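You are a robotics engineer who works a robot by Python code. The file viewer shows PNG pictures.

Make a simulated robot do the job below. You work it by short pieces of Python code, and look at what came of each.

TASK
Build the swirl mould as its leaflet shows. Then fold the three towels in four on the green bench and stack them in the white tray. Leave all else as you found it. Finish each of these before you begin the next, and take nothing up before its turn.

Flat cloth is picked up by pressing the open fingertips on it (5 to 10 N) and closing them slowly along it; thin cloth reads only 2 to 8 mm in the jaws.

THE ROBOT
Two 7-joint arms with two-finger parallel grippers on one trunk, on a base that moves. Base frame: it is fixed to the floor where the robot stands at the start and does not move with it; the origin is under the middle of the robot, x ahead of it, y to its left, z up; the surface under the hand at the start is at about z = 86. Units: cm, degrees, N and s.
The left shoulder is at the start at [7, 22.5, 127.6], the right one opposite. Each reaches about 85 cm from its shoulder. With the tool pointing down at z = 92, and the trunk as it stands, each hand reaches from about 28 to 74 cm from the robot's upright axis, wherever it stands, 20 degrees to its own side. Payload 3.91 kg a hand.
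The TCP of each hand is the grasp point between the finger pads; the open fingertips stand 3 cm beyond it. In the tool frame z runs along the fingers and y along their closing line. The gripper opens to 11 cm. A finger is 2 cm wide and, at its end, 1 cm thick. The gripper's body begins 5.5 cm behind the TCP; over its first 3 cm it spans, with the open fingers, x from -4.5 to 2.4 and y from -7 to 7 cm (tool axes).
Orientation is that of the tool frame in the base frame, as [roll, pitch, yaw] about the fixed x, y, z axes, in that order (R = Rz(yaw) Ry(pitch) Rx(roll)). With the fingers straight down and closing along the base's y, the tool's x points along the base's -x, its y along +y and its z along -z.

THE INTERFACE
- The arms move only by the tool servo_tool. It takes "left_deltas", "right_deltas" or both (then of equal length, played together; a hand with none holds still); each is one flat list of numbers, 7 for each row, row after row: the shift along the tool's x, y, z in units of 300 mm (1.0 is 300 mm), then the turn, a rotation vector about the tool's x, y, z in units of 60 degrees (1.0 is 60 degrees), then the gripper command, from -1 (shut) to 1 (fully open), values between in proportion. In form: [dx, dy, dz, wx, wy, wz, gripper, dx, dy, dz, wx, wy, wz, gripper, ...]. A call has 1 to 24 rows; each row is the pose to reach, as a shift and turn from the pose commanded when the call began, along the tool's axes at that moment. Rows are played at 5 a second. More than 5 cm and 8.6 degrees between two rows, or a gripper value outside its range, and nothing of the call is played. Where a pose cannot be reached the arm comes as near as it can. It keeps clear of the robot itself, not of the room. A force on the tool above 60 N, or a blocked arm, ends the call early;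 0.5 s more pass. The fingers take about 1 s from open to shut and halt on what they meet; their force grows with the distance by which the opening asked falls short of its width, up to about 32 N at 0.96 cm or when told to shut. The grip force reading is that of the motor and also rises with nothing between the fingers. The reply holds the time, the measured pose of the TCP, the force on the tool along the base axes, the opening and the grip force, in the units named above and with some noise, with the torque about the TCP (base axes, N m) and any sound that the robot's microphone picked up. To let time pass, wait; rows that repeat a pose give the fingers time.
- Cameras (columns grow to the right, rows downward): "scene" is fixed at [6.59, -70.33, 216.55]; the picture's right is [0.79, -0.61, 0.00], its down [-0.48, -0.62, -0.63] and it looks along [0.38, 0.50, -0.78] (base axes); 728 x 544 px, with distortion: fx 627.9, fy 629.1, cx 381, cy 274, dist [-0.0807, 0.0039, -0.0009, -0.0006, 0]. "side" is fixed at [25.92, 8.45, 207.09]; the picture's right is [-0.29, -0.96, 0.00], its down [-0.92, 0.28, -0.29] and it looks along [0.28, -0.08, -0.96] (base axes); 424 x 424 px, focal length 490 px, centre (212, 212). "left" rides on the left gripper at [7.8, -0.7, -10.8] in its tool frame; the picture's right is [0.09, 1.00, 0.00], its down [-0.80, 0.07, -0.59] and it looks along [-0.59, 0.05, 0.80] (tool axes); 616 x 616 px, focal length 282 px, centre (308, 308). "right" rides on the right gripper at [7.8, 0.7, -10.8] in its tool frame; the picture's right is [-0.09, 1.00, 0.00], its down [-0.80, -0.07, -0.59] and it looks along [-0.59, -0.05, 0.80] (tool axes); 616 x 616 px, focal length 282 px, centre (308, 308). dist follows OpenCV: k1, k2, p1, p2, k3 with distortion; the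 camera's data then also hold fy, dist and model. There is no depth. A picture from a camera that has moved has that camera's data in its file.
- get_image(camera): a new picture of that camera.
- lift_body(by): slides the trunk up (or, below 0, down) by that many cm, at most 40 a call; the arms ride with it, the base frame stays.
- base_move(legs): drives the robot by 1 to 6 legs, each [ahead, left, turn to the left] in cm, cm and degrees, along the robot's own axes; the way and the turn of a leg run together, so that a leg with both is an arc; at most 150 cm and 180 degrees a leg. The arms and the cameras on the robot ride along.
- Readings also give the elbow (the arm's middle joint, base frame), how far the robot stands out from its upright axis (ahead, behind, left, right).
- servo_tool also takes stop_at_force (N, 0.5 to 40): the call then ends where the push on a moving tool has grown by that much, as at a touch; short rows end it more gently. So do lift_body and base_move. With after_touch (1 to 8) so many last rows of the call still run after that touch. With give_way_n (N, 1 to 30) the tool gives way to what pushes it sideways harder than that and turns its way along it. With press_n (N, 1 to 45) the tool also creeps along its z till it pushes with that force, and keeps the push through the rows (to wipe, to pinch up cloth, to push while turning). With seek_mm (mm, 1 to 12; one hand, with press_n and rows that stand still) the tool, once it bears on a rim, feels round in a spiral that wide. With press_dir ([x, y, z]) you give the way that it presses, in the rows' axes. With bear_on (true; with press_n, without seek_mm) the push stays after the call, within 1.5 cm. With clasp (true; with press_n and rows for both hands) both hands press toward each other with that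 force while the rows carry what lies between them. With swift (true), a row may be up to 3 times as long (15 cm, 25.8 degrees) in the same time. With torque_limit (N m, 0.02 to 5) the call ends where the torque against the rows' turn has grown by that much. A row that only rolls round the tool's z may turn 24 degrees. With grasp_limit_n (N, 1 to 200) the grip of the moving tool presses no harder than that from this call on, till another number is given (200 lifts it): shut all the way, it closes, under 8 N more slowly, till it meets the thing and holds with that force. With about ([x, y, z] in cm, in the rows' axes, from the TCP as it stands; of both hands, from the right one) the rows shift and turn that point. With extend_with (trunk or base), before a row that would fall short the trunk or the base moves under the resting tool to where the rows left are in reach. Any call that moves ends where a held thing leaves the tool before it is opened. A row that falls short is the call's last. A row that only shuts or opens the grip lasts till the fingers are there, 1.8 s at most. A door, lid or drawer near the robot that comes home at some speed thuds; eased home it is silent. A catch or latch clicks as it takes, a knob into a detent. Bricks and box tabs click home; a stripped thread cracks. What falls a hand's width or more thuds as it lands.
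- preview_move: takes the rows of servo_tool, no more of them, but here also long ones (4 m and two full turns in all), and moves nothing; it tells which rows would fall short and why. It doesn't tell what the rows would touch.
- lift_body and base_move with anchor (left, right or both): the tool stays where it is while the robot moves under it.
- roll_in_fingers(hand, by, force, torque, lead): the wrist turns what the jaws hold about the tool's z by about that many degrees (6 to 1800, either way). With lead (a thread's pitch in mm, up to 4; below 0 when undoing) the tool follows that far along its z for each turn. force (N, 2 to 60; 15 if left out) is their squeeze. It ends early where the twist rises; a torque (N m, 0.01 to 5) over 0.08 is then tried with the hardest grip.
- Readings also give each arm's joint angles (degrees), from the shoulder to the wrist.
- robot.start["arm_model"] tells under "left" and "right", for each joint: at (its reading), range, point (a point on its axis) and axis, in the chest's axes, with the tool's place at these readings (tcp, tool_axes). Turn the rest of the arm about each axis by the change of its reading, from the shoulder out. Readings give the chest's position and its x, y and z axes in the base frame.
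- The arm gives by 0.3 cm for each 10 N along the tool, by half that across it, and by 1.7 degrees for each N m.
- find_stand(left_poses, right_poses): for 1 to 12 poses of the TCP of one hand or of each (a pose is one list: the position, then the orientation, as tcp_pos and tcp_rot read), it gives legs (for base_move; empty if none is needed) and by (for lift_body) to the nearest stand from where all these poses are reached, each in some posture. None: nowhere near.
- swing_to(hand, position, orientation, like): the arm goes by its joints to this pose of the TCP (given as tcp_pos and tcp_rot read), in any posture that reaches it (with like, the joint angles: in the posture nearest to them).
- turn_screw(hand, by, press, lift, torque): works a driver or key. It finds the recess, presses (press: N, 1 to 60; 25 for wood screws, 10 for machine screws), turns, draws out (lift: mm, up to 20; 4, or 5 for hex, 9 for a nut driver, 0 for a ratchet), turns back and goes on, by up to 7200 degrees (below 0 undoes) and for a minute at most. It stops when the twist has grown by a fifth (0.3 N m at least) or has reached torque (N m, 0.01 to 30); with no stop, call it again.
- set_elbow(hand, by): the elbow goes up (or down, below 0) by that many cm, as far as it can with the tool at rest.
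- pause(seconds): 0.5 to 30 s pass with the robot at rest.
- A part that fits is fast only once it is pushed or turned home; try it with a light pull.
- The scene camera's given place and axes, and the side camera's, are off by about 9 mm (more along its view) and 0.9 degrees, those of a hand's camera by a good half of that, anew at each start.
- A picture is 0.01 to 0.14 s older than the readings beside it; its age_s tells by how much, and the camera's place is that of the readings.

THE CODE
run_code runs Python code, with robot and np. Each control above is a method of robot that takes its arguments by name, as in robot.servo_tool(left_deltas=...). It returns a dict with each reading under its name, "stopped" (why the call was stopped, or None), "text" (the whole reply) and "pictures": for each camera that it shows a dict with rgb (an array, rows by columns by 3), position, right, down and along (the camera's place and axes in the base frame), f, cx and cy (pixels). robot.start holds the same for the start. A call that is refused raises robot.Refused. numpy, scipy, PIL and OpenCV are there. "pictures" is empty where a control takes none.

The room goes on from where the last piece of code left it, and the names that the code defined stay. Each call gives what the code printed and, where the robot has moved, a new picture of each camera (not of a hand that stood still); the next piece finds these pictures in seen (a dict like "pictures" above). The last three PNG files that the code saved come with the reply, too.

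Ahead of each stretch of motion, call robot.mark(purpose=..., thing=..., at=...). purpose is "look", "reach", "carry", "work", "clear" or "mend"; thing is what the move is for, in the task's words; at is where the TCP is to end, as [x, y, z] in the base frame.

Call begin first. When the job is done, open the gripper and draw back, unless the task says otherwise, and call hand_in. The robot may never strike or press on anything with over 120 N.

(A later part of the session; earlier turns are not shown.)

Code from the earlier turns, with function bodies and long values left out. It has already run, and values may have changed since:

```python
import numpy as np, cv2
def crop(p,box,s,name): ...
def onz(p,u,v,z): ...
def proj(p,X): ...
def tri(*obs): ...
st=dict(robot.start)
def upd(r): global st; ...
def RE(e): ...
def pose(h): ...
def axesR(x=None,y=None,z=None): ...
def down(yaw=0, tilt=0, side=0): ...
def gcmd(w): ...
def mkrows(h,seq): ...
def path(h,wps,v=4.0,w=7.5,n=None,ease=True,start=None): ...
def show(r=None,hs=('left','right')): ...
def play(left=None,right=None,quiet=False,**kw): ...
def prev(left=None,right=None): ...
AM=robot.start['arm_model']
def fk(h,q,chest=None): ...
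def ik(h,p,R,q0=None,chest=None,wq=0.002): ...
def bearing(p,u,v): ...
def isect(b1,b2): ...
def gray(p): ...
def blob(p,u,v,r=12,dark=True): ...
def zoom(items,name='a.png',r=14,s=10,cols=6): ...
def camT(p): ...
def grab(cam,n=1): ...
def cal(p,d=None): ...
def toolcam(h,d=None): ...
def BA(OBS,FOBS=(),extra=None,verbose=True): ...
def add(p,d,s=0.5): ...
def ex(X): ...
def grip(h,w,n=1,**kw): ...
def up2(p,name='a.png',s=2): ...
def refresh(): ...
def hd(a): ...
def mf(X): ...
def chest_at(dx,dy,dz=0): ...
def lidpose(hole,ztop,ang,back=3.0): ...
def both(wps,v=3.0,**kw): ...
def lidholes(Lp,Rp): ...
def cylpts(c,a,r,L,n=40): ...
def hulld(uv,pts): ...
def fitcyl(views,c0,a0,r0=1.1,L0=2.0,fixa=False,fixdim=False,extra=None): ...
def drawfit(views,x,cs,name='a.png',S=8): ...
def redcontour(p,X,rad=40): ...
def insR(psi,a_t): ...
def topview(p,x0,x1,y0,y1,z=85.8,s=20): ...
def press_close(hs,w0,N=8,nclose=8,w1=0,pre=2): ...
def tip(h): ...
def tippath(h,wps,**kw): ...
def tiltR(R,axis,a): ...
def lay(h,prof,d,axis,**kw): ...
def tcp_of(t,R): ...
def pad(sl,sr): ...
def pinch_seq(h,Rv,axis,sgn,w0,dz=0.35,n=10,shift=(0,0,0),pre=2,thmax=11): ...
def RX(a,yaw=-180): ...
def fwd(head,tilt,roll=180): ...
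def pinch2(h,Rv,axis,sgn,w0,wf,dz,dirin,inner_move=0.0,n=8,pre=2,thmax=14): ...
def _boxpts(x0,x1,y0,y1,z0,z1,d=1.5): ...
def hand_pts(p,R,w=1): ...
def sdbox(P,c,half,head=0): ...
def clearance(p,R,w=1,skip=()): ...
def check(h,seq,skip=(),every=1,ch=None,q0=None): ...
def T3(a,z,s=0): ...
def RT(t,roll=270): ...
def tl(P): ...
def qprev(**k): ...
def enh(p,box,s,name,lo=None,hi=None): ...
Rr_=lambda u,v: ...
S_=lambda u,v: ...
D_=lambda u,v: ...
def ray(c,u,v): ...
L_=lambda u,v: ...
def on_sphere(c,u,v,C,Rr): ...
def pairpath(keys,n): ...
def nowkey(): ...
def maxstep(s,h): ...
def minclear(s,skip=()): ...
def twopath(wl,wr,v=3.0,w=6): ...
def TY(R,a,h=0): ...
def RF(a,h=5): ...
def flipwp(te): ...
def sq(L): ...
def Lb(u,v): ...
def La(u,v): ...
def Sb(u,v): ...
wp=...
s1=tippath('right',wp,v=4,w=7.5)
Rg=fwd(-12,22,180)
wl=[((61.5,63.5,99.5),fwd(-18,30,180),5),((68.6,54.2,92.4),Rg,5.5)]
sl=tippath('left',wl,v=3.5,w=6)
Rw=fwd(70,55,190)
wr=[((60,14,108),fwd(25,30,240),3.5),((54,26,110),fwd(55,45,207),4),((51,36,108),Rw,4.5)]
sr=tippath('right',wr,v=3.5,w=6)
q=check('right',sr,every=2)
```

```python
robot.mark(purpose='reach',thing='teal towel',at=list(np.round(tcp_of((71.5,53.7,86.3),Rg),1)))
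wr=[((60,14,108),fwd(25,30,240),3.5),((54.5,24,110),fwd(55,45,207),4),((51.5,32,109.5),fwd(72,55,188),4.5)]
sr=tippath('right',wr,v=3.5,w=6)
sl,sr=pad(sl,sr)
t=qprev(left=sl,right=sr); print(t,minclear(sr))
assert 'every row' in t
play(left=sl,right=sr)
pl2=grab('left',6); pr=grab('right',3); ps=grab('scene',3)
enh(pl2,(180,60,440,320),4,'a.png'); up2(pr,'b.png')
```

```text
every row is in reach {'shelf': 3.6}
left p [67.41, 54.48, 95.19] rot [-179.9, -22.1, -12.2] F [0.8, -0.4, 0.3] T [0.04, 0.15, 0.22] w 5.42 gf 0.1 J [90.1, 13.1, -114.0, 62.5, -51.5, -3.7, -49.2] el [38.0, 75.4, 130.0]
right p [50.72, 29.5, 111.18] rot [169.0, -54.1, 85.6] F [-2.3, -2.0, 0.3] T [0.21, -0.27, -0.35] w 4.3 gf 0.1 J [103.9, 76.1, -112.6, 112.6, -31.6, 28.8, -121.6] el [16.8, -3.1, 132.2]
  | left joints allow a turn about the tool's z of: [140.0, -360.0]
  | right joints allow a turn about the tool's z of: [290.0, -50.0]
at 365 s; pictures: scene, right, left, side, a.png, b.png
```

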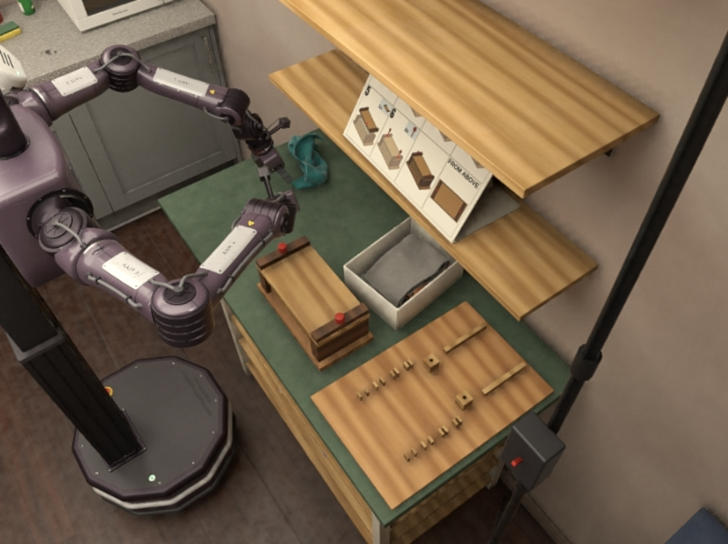

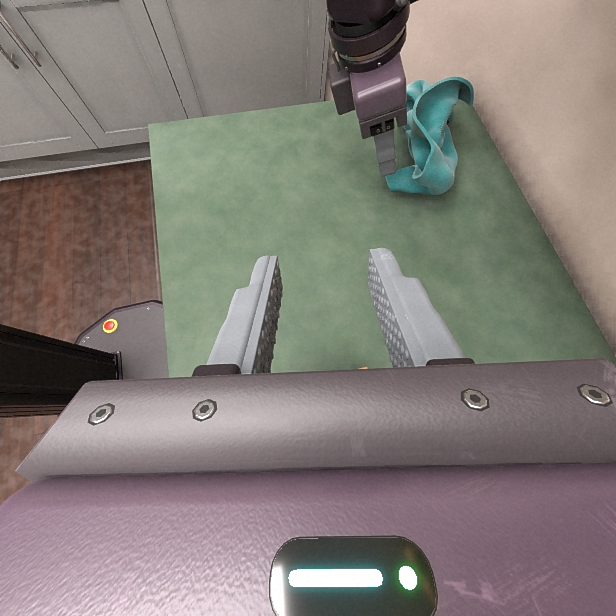

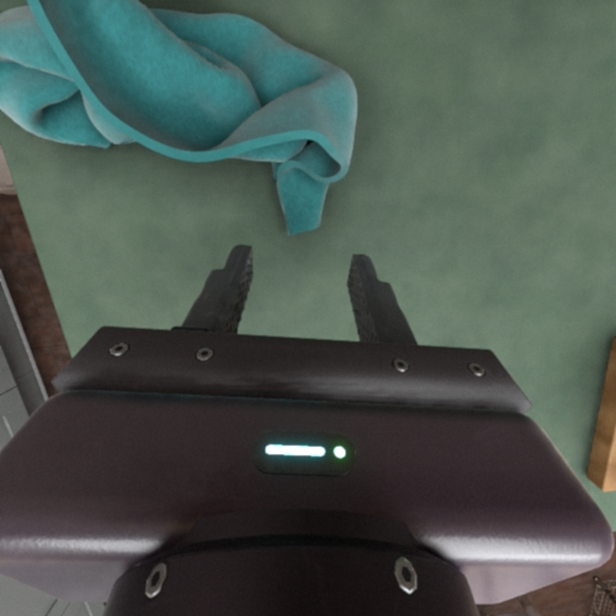

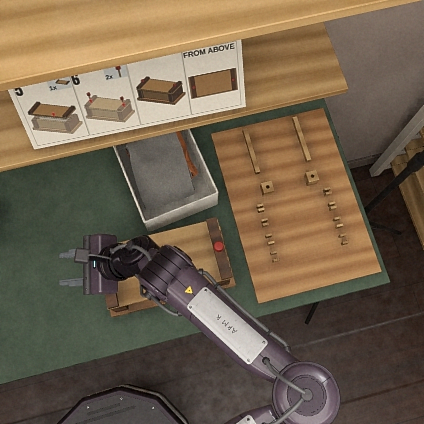

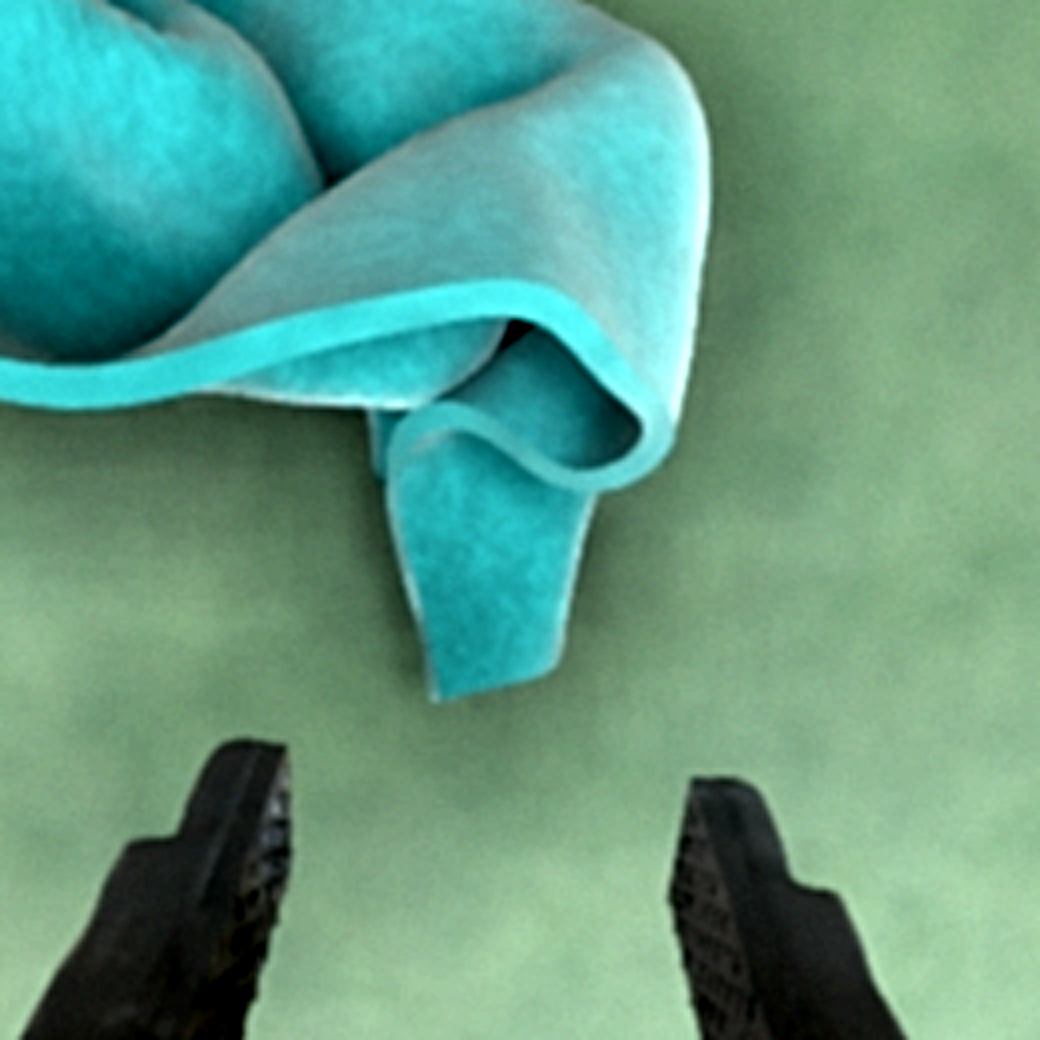

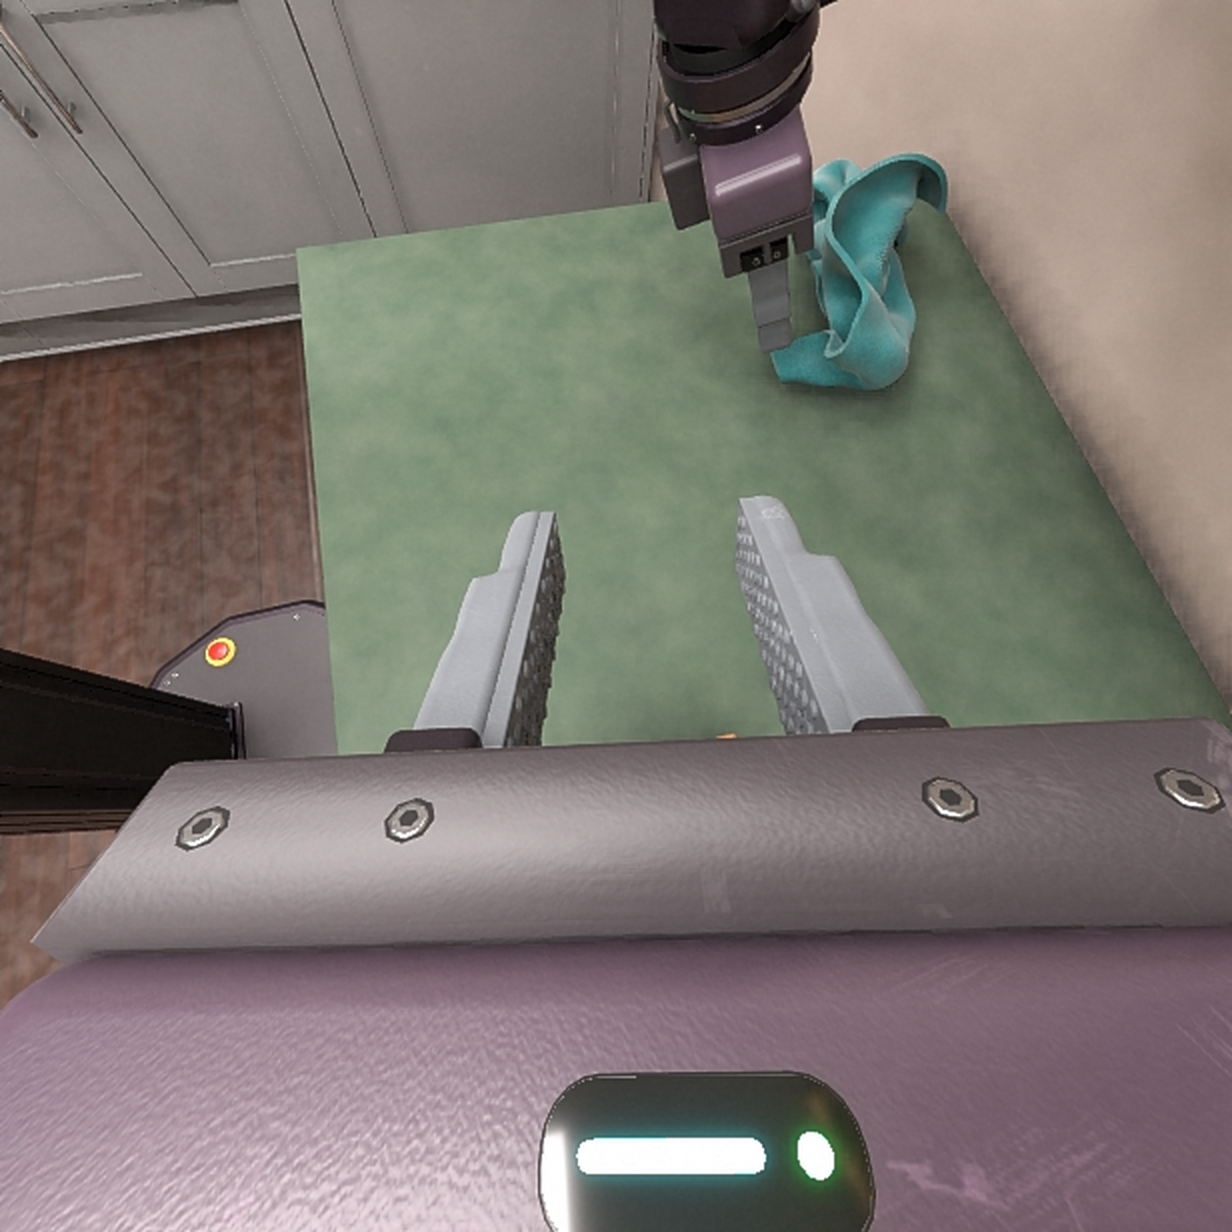

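```python
l2=cal(pl2); h=cal(pr)
def La2(u,v): return (l2,180+u/4,60+v/4)
print('corner',tri(Lb(535,1035),La2(435,700)))
print('bend',tri(Lb(655,1010),La2(556,668),(h,781/2,382/2)))
print('curl top',tri(Lb(520,585),La2(455,412)))
print('curl right',tri(Lb(650,630),La2(590,480)))
enh(pr,(370,140,470,210),10,'a.png')
for nm,(u,v) in dict(h1=(418,610),h2=(398,540),h3=(390,480)).items():
    print(nm,[onz(*La2(u,v),z).round(1) for z in (88,89,90)])
print(onz(*La2(570,590),86.6),onz(*La2(595,500),86.6),onz(*La2(378,470),86.5))
```

```text
corner (array([70.29, 54.75, 87.6 ]), [0.05, 0.05])
bend (array([70.68, 52.39, 86.59]), [0.03, 0.1, 0.11])
curl top (array([74.45, 53.69, 89.34]), [0.17, 0.17])
curl right (array([73.57, 51.82, 88.74]), [0.16, 0.16])
h1 [array([71.9, 54.8, 88. ]), array([71.8, 54.8, 89. ]), array([71.7, 54.8, 90. ])]
h2 [array([73., 55., 88.]), array([72.9, 55. , 89. ]), array([72.8, 54.9, 90. ])]
h3 [array([74., 55., 88.]), array([73.8, 55. , 89. ]), array([73.6, 54.9, 90. ])]
[71.95 52.04 86.6 ] [73.43 51.4  86.6 ] [74.44 55.23 86.5 ]
at 365 s; pictures: a.png
```

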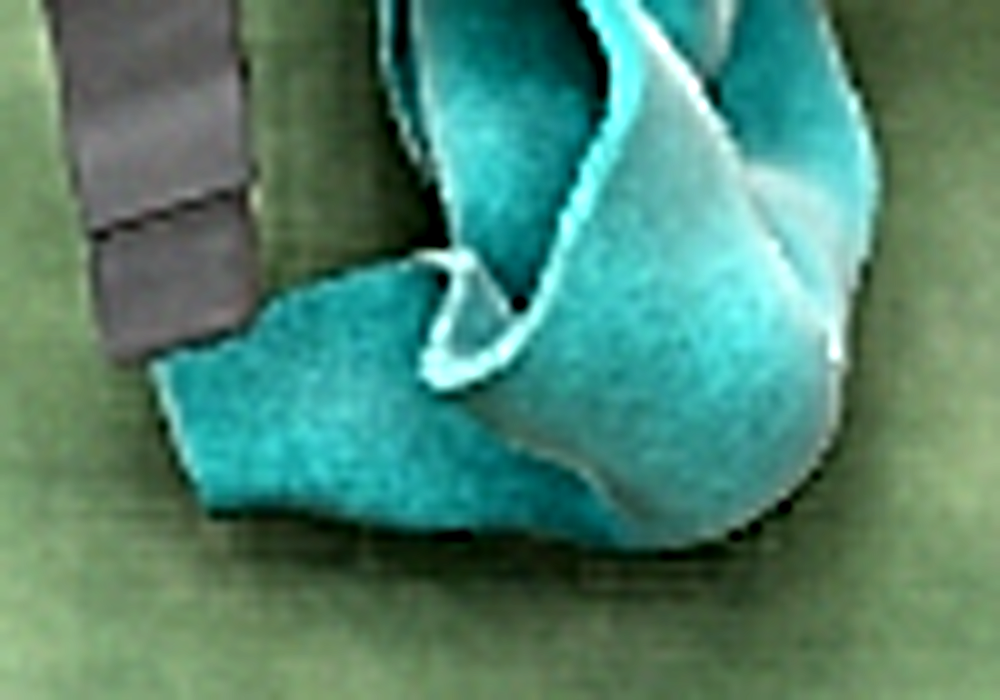

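```python
hd=-5; ea=np.array([np.cos(np.radians(hd)),np.sin(np.radians(hd)),0]); na=np.array([-ea[1],ea[0],0])
Rg=tiltR(fwd(hd,14,180),ea,-18)
cax=Rg.as_matrix()[:,1]; cax=cax if cax[1]>0 else -cax
print(Rg.as_matrix().round(2),cax)
def lowoff(R,w):
    M=R.as_matrix(); return abs(M[2,1])*(w/2+1)+abs(M[2,0])*1
Pin=np.array([71.45,52.3,0])
def ctr(w,z0=86.0):
    p=Pin+cax*w/2; p[2]=z0+lowoff(Rg,w); return p
zt=Rg.as_matrix()[:,2]
s=tippath('left',[(ctr(4.2)-zt*3.0+[0,0.1,0],tiltR(fwd(-7,16,180),ea,-14),4.2),(ctr(4.2,86.15),Rg,4.2)],v=1.8,w=6)
t=qprev(left=s); mc=minclear(s,skip=('bench',)); print(len(s),t,mc,ctr(4.2),ctr(0.8))
assert 'every row' in t and min(mc.values(),default=5)>2
play(left=s)
pl3=grab('left',3); enh(pl3,(200,130,420,350),5,'a.png')
```

```text
[[ 0.97 -0.08  0.21]
 [-0.01 -0.95 -0.32]
 [ 0.23  0.31 -0.92]] [ 0.08  0.95 -0.31]
6 every row is in reach {'shelf': 1.3} [71.62 54.29 87.19] [71.48 52.68 86.66]
Traceback (most recent call last):
  File "code166", line 13, in <module>
    assert 'every row' in t and min(mc.values(),default=5)>2
           ^^^^^^^^^^^^^^^^^^^^^^^^^^^^^^^^^^^^^^^^^^^^^^^^^
AssertionError
at 365 s; pictures: scene, side
```

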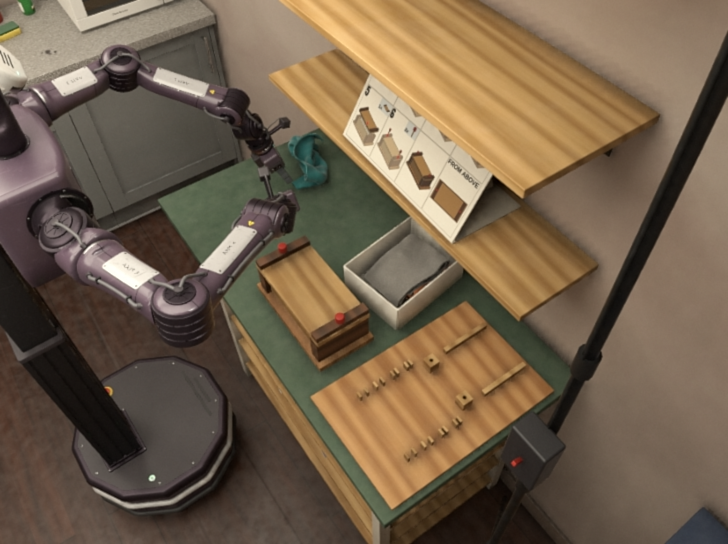

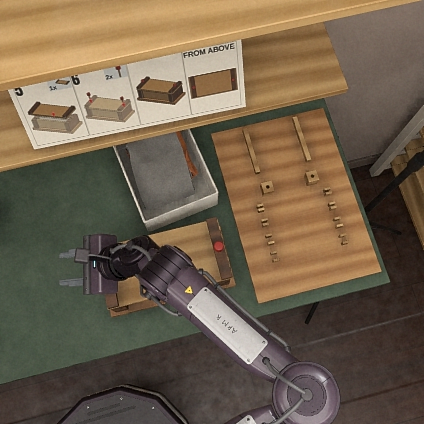

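```python
Rg=tiltR(fwd(hd,19,180),ea,-18)
cax=Rg.as_matrix()[:,1]; cax=cax if cax[1]>0 else -cax
Pin=np.array([71.6,52.3,0]); zt=Rg.as_matrix()[:,2]
s=tippath('left',[(ctr(4.2)-zt*3.0+[0,0.1,0],tiltR(fwd(-7,20.5,180),ea,-14),4.2),(ctr(4.2,86.15),Rg,4.2)],v=1.8,w=6)
t=qprev(left=s); mc=minclear(s,skip=('bench',)); print(len(s),t,mc,ctr(4.2),ctr(0.8))
assert 'every row' in t and min(mc.values(),default=5)>2
play(left=s)
pl3=grab('left',3); enh(pl3,(200,130,420,350),5,'a.png')
pr=grab('right',3); enh(pr,(350,120,470,220),9,'b.png')
```

```text
6 every row is in reach {'shelf': 3.8} [71.77 54.29 87.27] [71.63 52.68 86.74]
left p [70.9, 55.25, 90.07] rot [161.2, -17.8, 0.9] F [-0.2, 1.1, 1.7] T [-0.06, 0.01, 0.01] w 4.32 gf 0.0 J [79.3, 10.5, -109.9, 40.6, -41.5, 13.8, -52.7] el [37.6, 74.1, 124.6]
  | left joints allow a turn about the tool's z of: [150.0, -350.0]
at 367 s; pictures: scene, left, side, a.png, b.png
```

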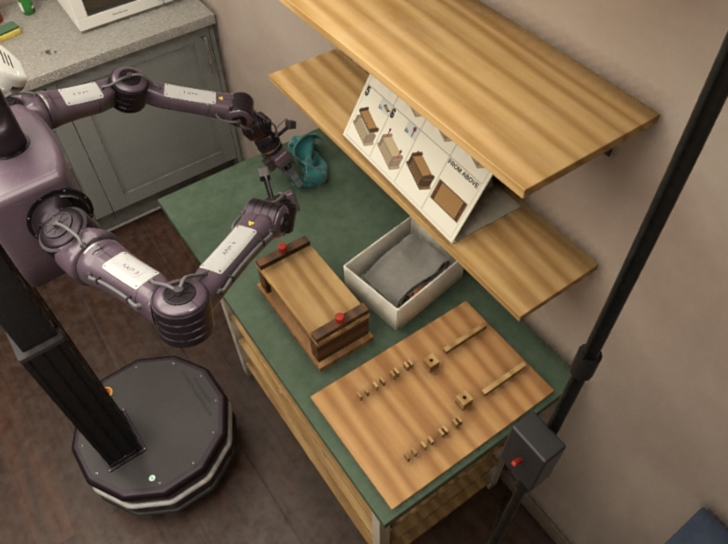

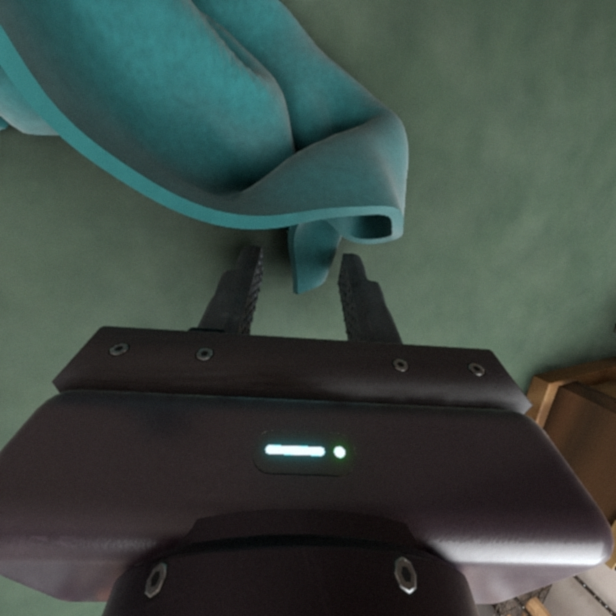

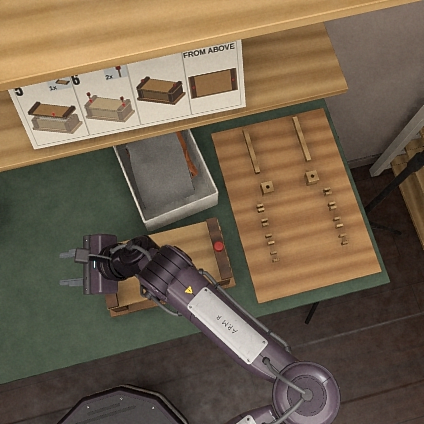

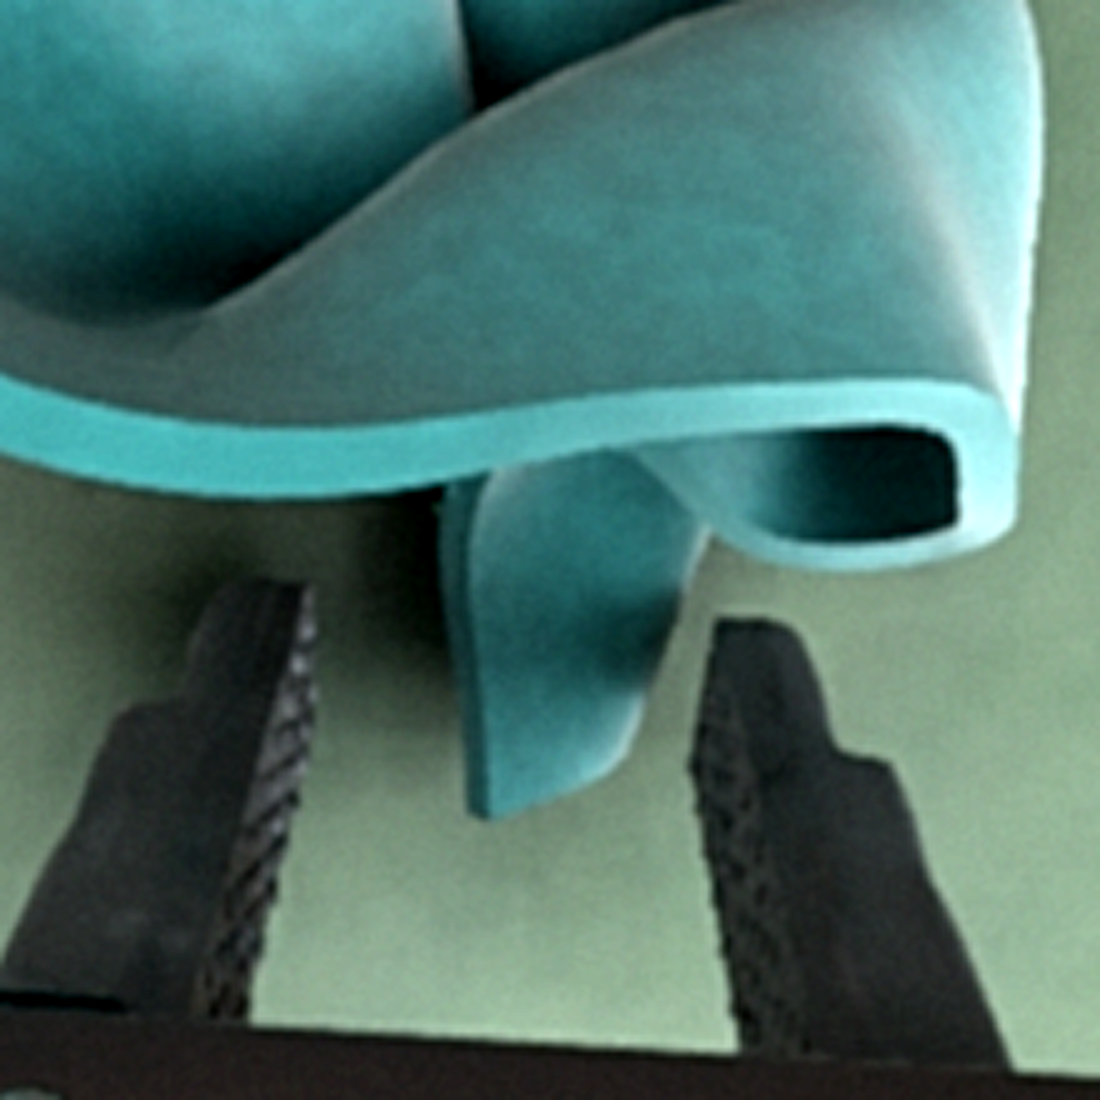

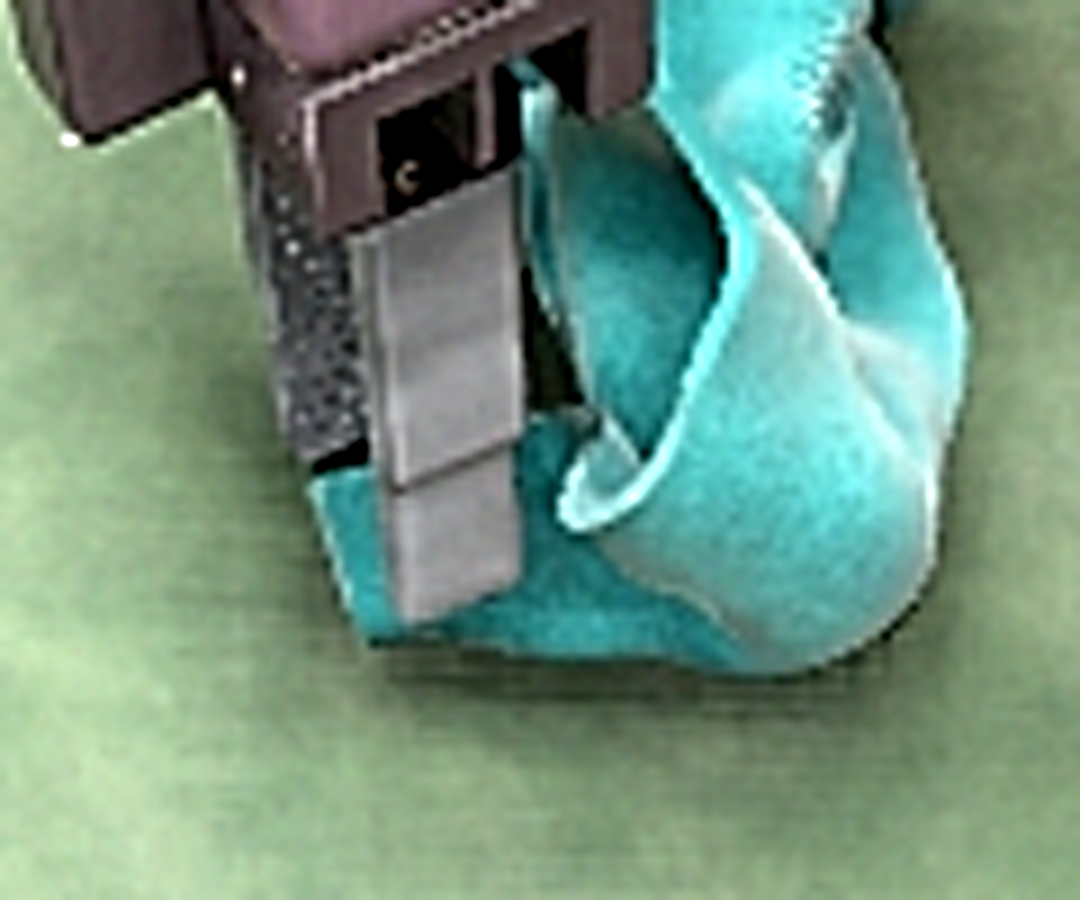

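```python
t0=tip('left'); Rn=pose('left')[1]; w0=4.3; wf=0.9
ws=[w0]*2+list(np.linspace(w0,wf-0.2,9)[1:])+[0.3,0,0]; seq=[]
for i,w in enumerate(ws):
    wl=w0 if i==0 else ws[i-1]*0.6+w*0.4
    we=max(wl,wf); p=t0+(ctr(we)-ctr(w0))
    seq.append((tcp_of(p,Rn),Rn,w))
pdv=[float(x) for x in Rn.inv().apply([0,0,-1])]
r=play(left=seq,press_n=6,press_dir=pdv)
print(tip('left'))
pl3=grab('left',3); enh(pl3,(200,130,420,350),5,'a.png')
pr=grab('right',3); enh(pr,(350,120,470,220),9,'b.png')
```

```text
left p [70.84, 53.62, 89.34] rot [161.2, -17.8, 1.0] F [-0.7, 2.2, 6.5] T [0.06, 0.19, -0.02] w 0.3 gf 32.4 J [78.1, 7.2, -110.3, 36.9, -41.1, 14.2, -52.4] el [37.6, 72.3, 123.9]
  | left_mean force: [-0.68, 2.1, 6.18]
  | right_mean force: [-2.59, -1.61, 0.7]
  | left joints allow a turn about the tool's z of: [150.0, -350.0]
[71.72 52.67 86.64]
at 371 s; pictures: scene, left, side, a.png, b.png
```

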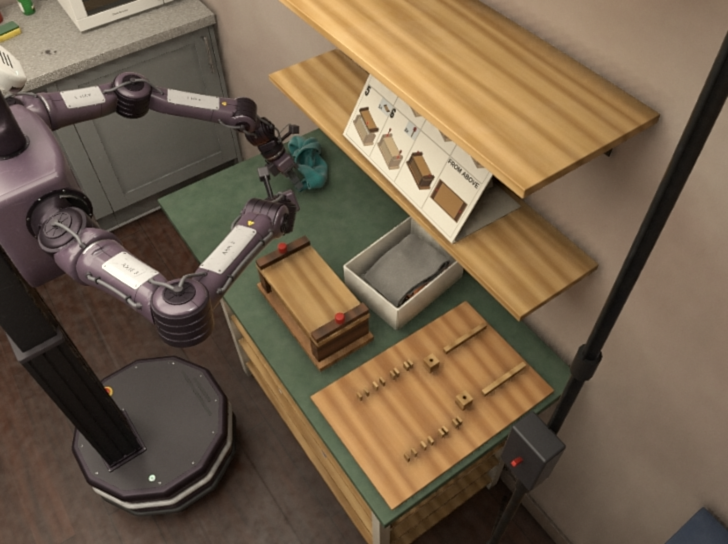

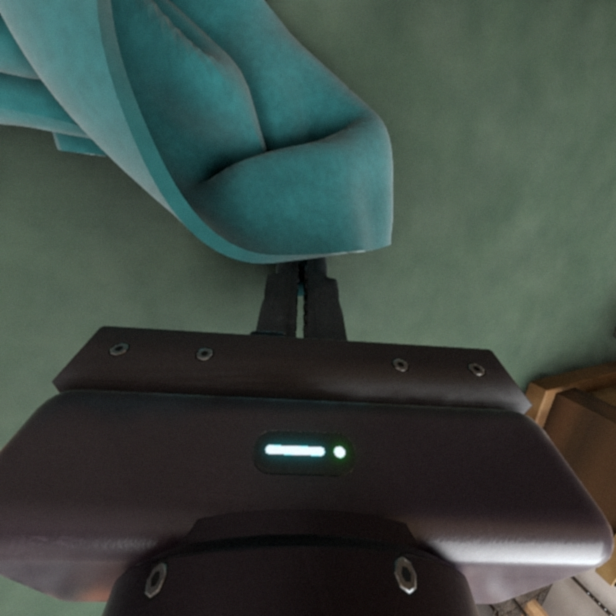

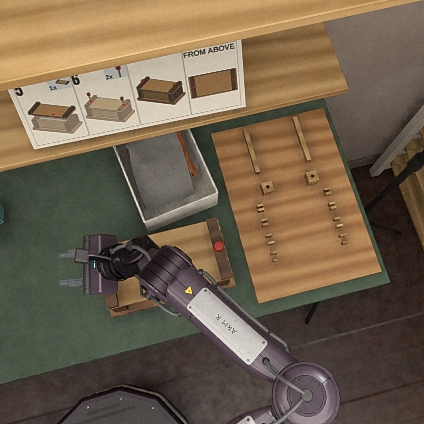

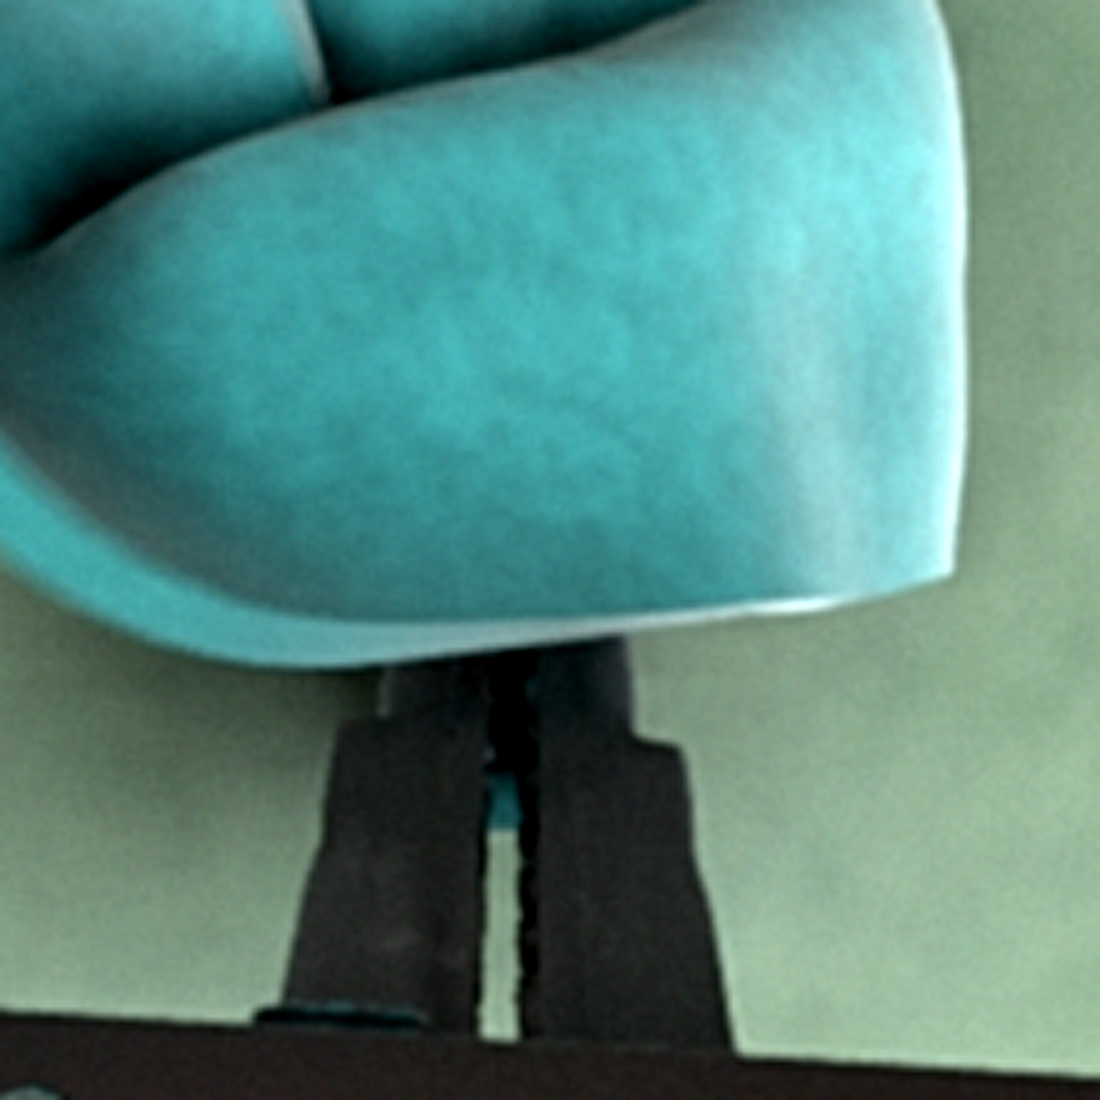

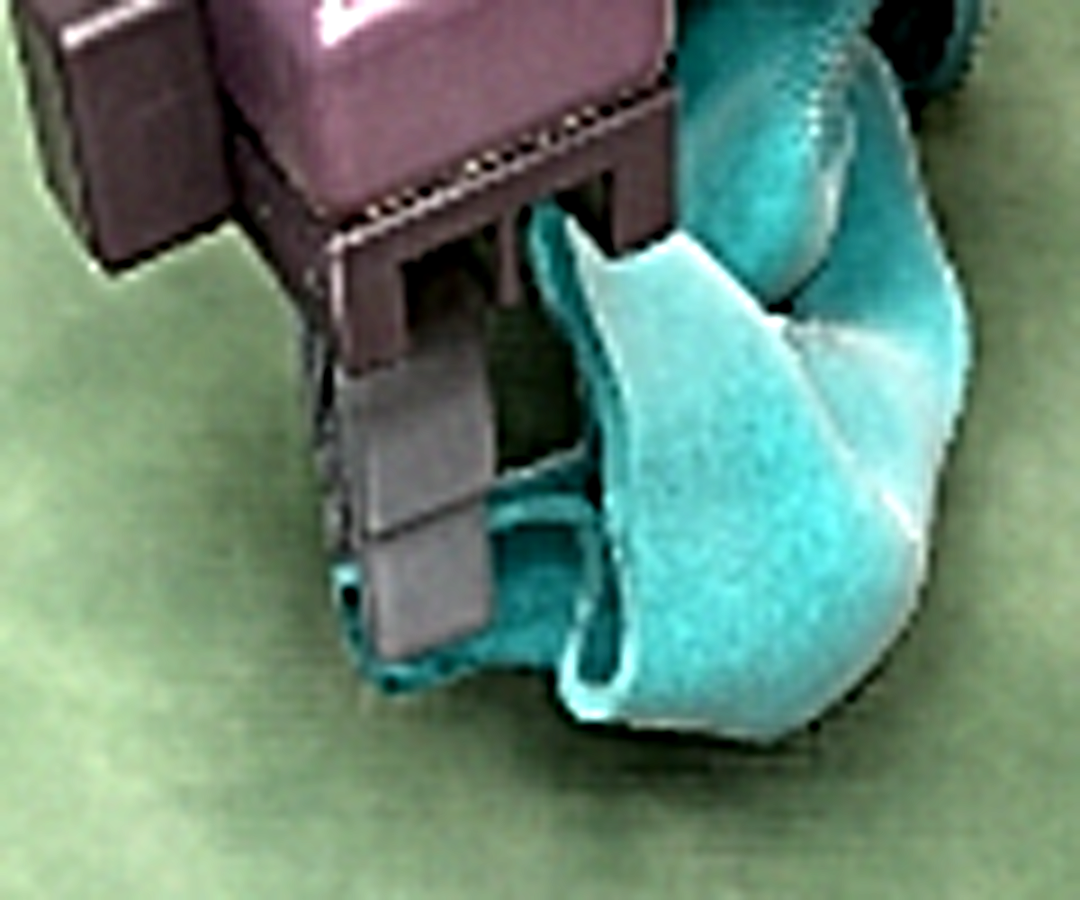

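```python
robot.mark(purpose='work',thing='teal towel',at=[50,63.6,133])
wl=[((69.8,53.2,91),tiltR(fwd(hd-3,20,180),ea,-14),0),((63.5,55.5,100),fwd(-12,17,165),0),((56,59.5,109.5),fwd(-5,8,125),0),((50,64,117),down(90,8),0)]
sl=tippath('left',wl,v=3.5,w=7.5)
t=qprev(left=sl); mc=minclear(sl,skip=('bench',)); print(len(sl),maxstep(sl,'left'),t,mc)
q=check('left',sl,every=3)
assert 'every row' in t and min(mc.values(),default=5)>2
play(left=sl)
```

```text
16 [3.3 7.1] every row is in reach {'shelf': 1.6}
0 [71.1 52.8 88.3] [('bench', np.float64(1.6)), ('shelf', np.float64(4.2))] q [  80.    9. -110.   42.  -43.   12.  -52.] err 0.0 el [ 38.  73. 125.]
3 [66.3 54.4 96.3] [('shelf', np.float64(2.9)), ('bench', np.float64(9.9))] q [  94.   18. -112.   68.  -54.    4.  -54.] err 0.0 el [ 38.  78. 132.]
6 [ 61.3  56.5 102.9] [('shelf', np.float64(3.5)), ('bench', np.float64(16.5))] q [ 106.   21. -114.   82.  -65.    6.  -64.] err 0.0 el [ 36.  80. 138.]
9 [ 56.7  59.1 108.6] [('shelf', np.float64(8.9)), ('upshelf', np.float64(13.8))] q [ 116.   25. -114.   90.  -72.   16.  -82.] err 0.0 el [ 34.  82. 142.]
12 [ 52.6  61.9 113.8] [('upshelf', np.float64(10.0)), ('shelf', np.float64(12.3))] q [ 124.   26. -115.   93.  -81.   26. -104.] err 0.0 el [ 32.  82. 146.]
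15 [ 50.  64. 117.] [('upshelf', np.float64(8.5)), ('shelf', np.float64(15.4))] q [ 134.   23. -122.   96.  -83.   35. -119.] err 0.0 el [ 30.  81. 150.]
Traceback (most recent call last):
  File "code169", line 6, in <module>
    assert 'every row' in t and min(mc.values(),default=5)>2
           ^^^^^^^^^^^^^^^^^^^^^^^^^^^^^^^^^^^^^^^^^^^^^^^^^
AssertionError
at 371 s; pictures: scene, side
```

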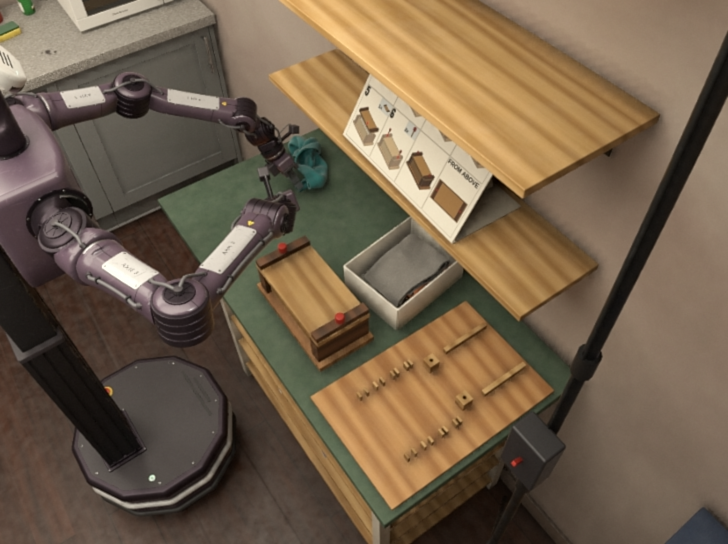

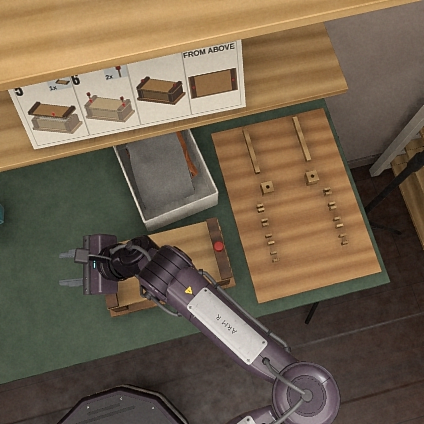

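```python
Rh=tiltR(down(90,5),[0,1,0],-7)
print(Rh.as_matrix().round(2))
wl=[((69.3,53.2,90.3),tiltR(fwd(hd-3,20,180),ea,-14),0),((61.3,55.5,98),fwd(-12,17,165),0),((54.5,59.5,108.5),fwd(-5,10,125),0),((50,64,117),Rh,0)]
sl=tippath('left',wl,v=3.5,w=7.5)
t=qprev(left=sl); mc=minclear(sl,skip=('bench',)); print(len(sl),maxstep(sl,'left'),t,mc)
assert 'every row' in t and min(mc.values(),default=5)>2.5
r=play(left=sl)
p,R=pose('left'); print({k:round(float(v),1) for k,v in clearance(p+[0,0,13.5],R).items() if v<15})
ps=grab('scene',2); crop(ps,(150,20,400,260),4,'a.png')
```

```text
[[ 0.01 -0.99  0.12]
 [-1.    0.    0.09]
 [-0.09 -0.12 -0.99]]
15 [3.4 7.4] every row is in reach {'shelf': 4.5}
left p [49.49, 63.83, 119.82] rot [-173.2, 4.6, -89.2] F [1.7, 1.0, 1.8] T [-0.09, 0.15, 0.05] w 0.26 gf 32.2 J [139.2, 29.4, -124.1, 106.5, -74.4, 29.9, -110.3] el [26.9, 83.8, 150.4]
  | left joints allow a turn about the tool's z of: [70.0, -280.0]
{'upshelf': 10.1}
at 374 s; pictures: scene, left, side, a.png
```

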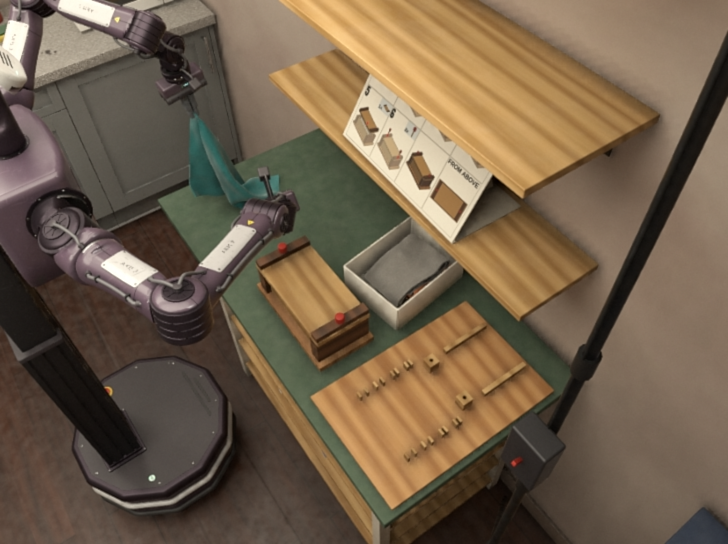

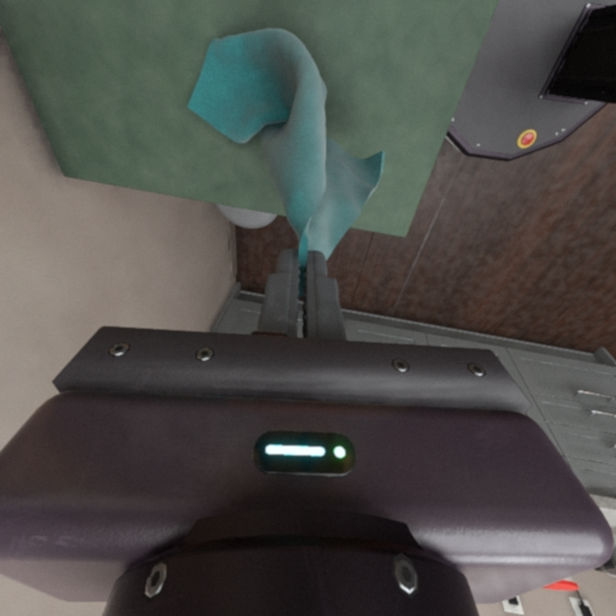

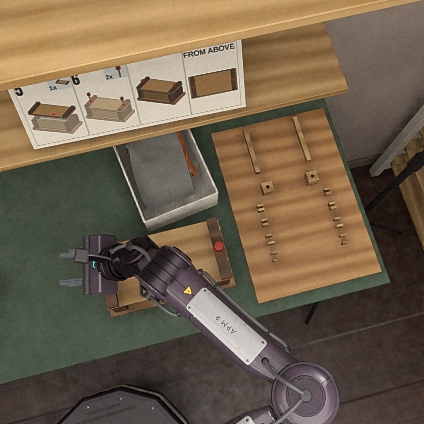

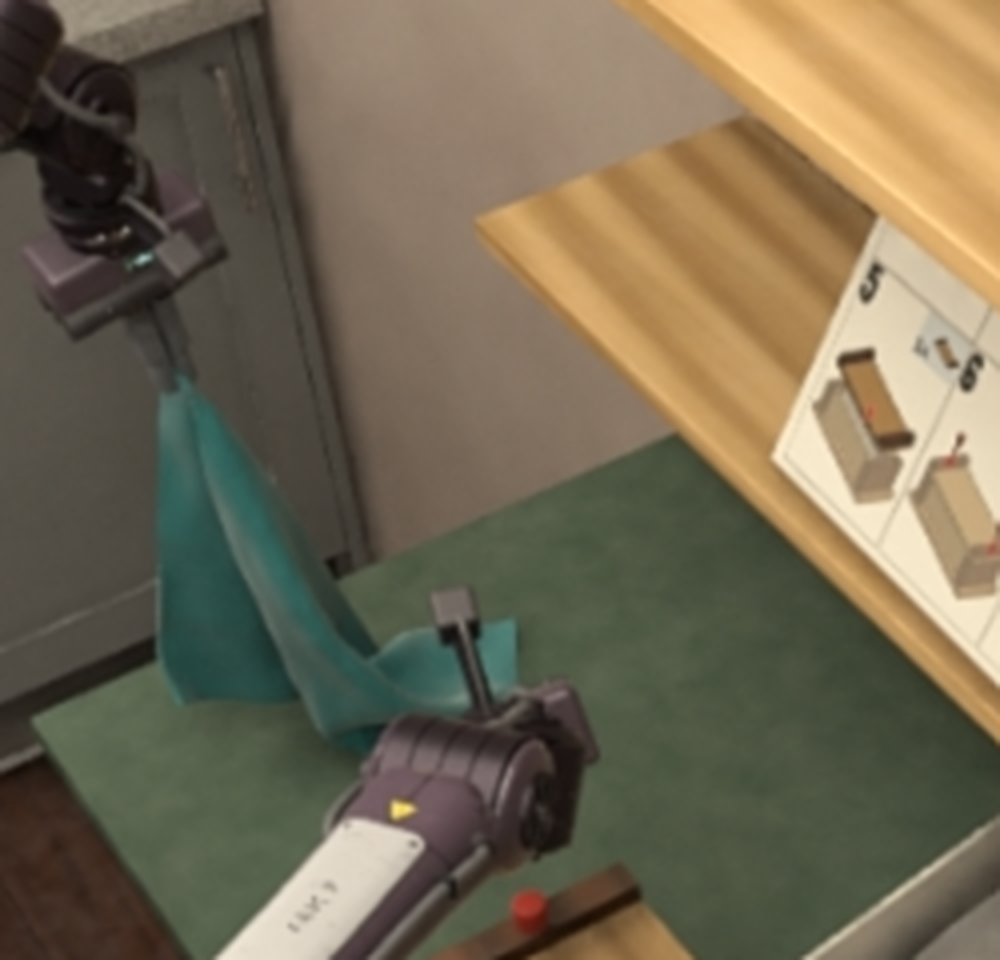

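```python
r=upd(robot.lift_body(by=13.3,anchor='right')); print(r['stopped'],st['chest position'],tip('left'),tip('right'))
ps=grab('scene',4); pr=grab('right',4); pl=grab('left',4)
crop(ps,(130,20,330,240),5,'a.png'); up2(pr,'b.png'); enh(pl,(180,0,440,300),4,'c.png')
```

```text
None [1.77, 48.03, 143.89] [ 49.83  64.13 130.03] [ 51.47  31.89 109.41]
at 378 s; pictures: scene, left, side, a.png, b.png, c.png
```

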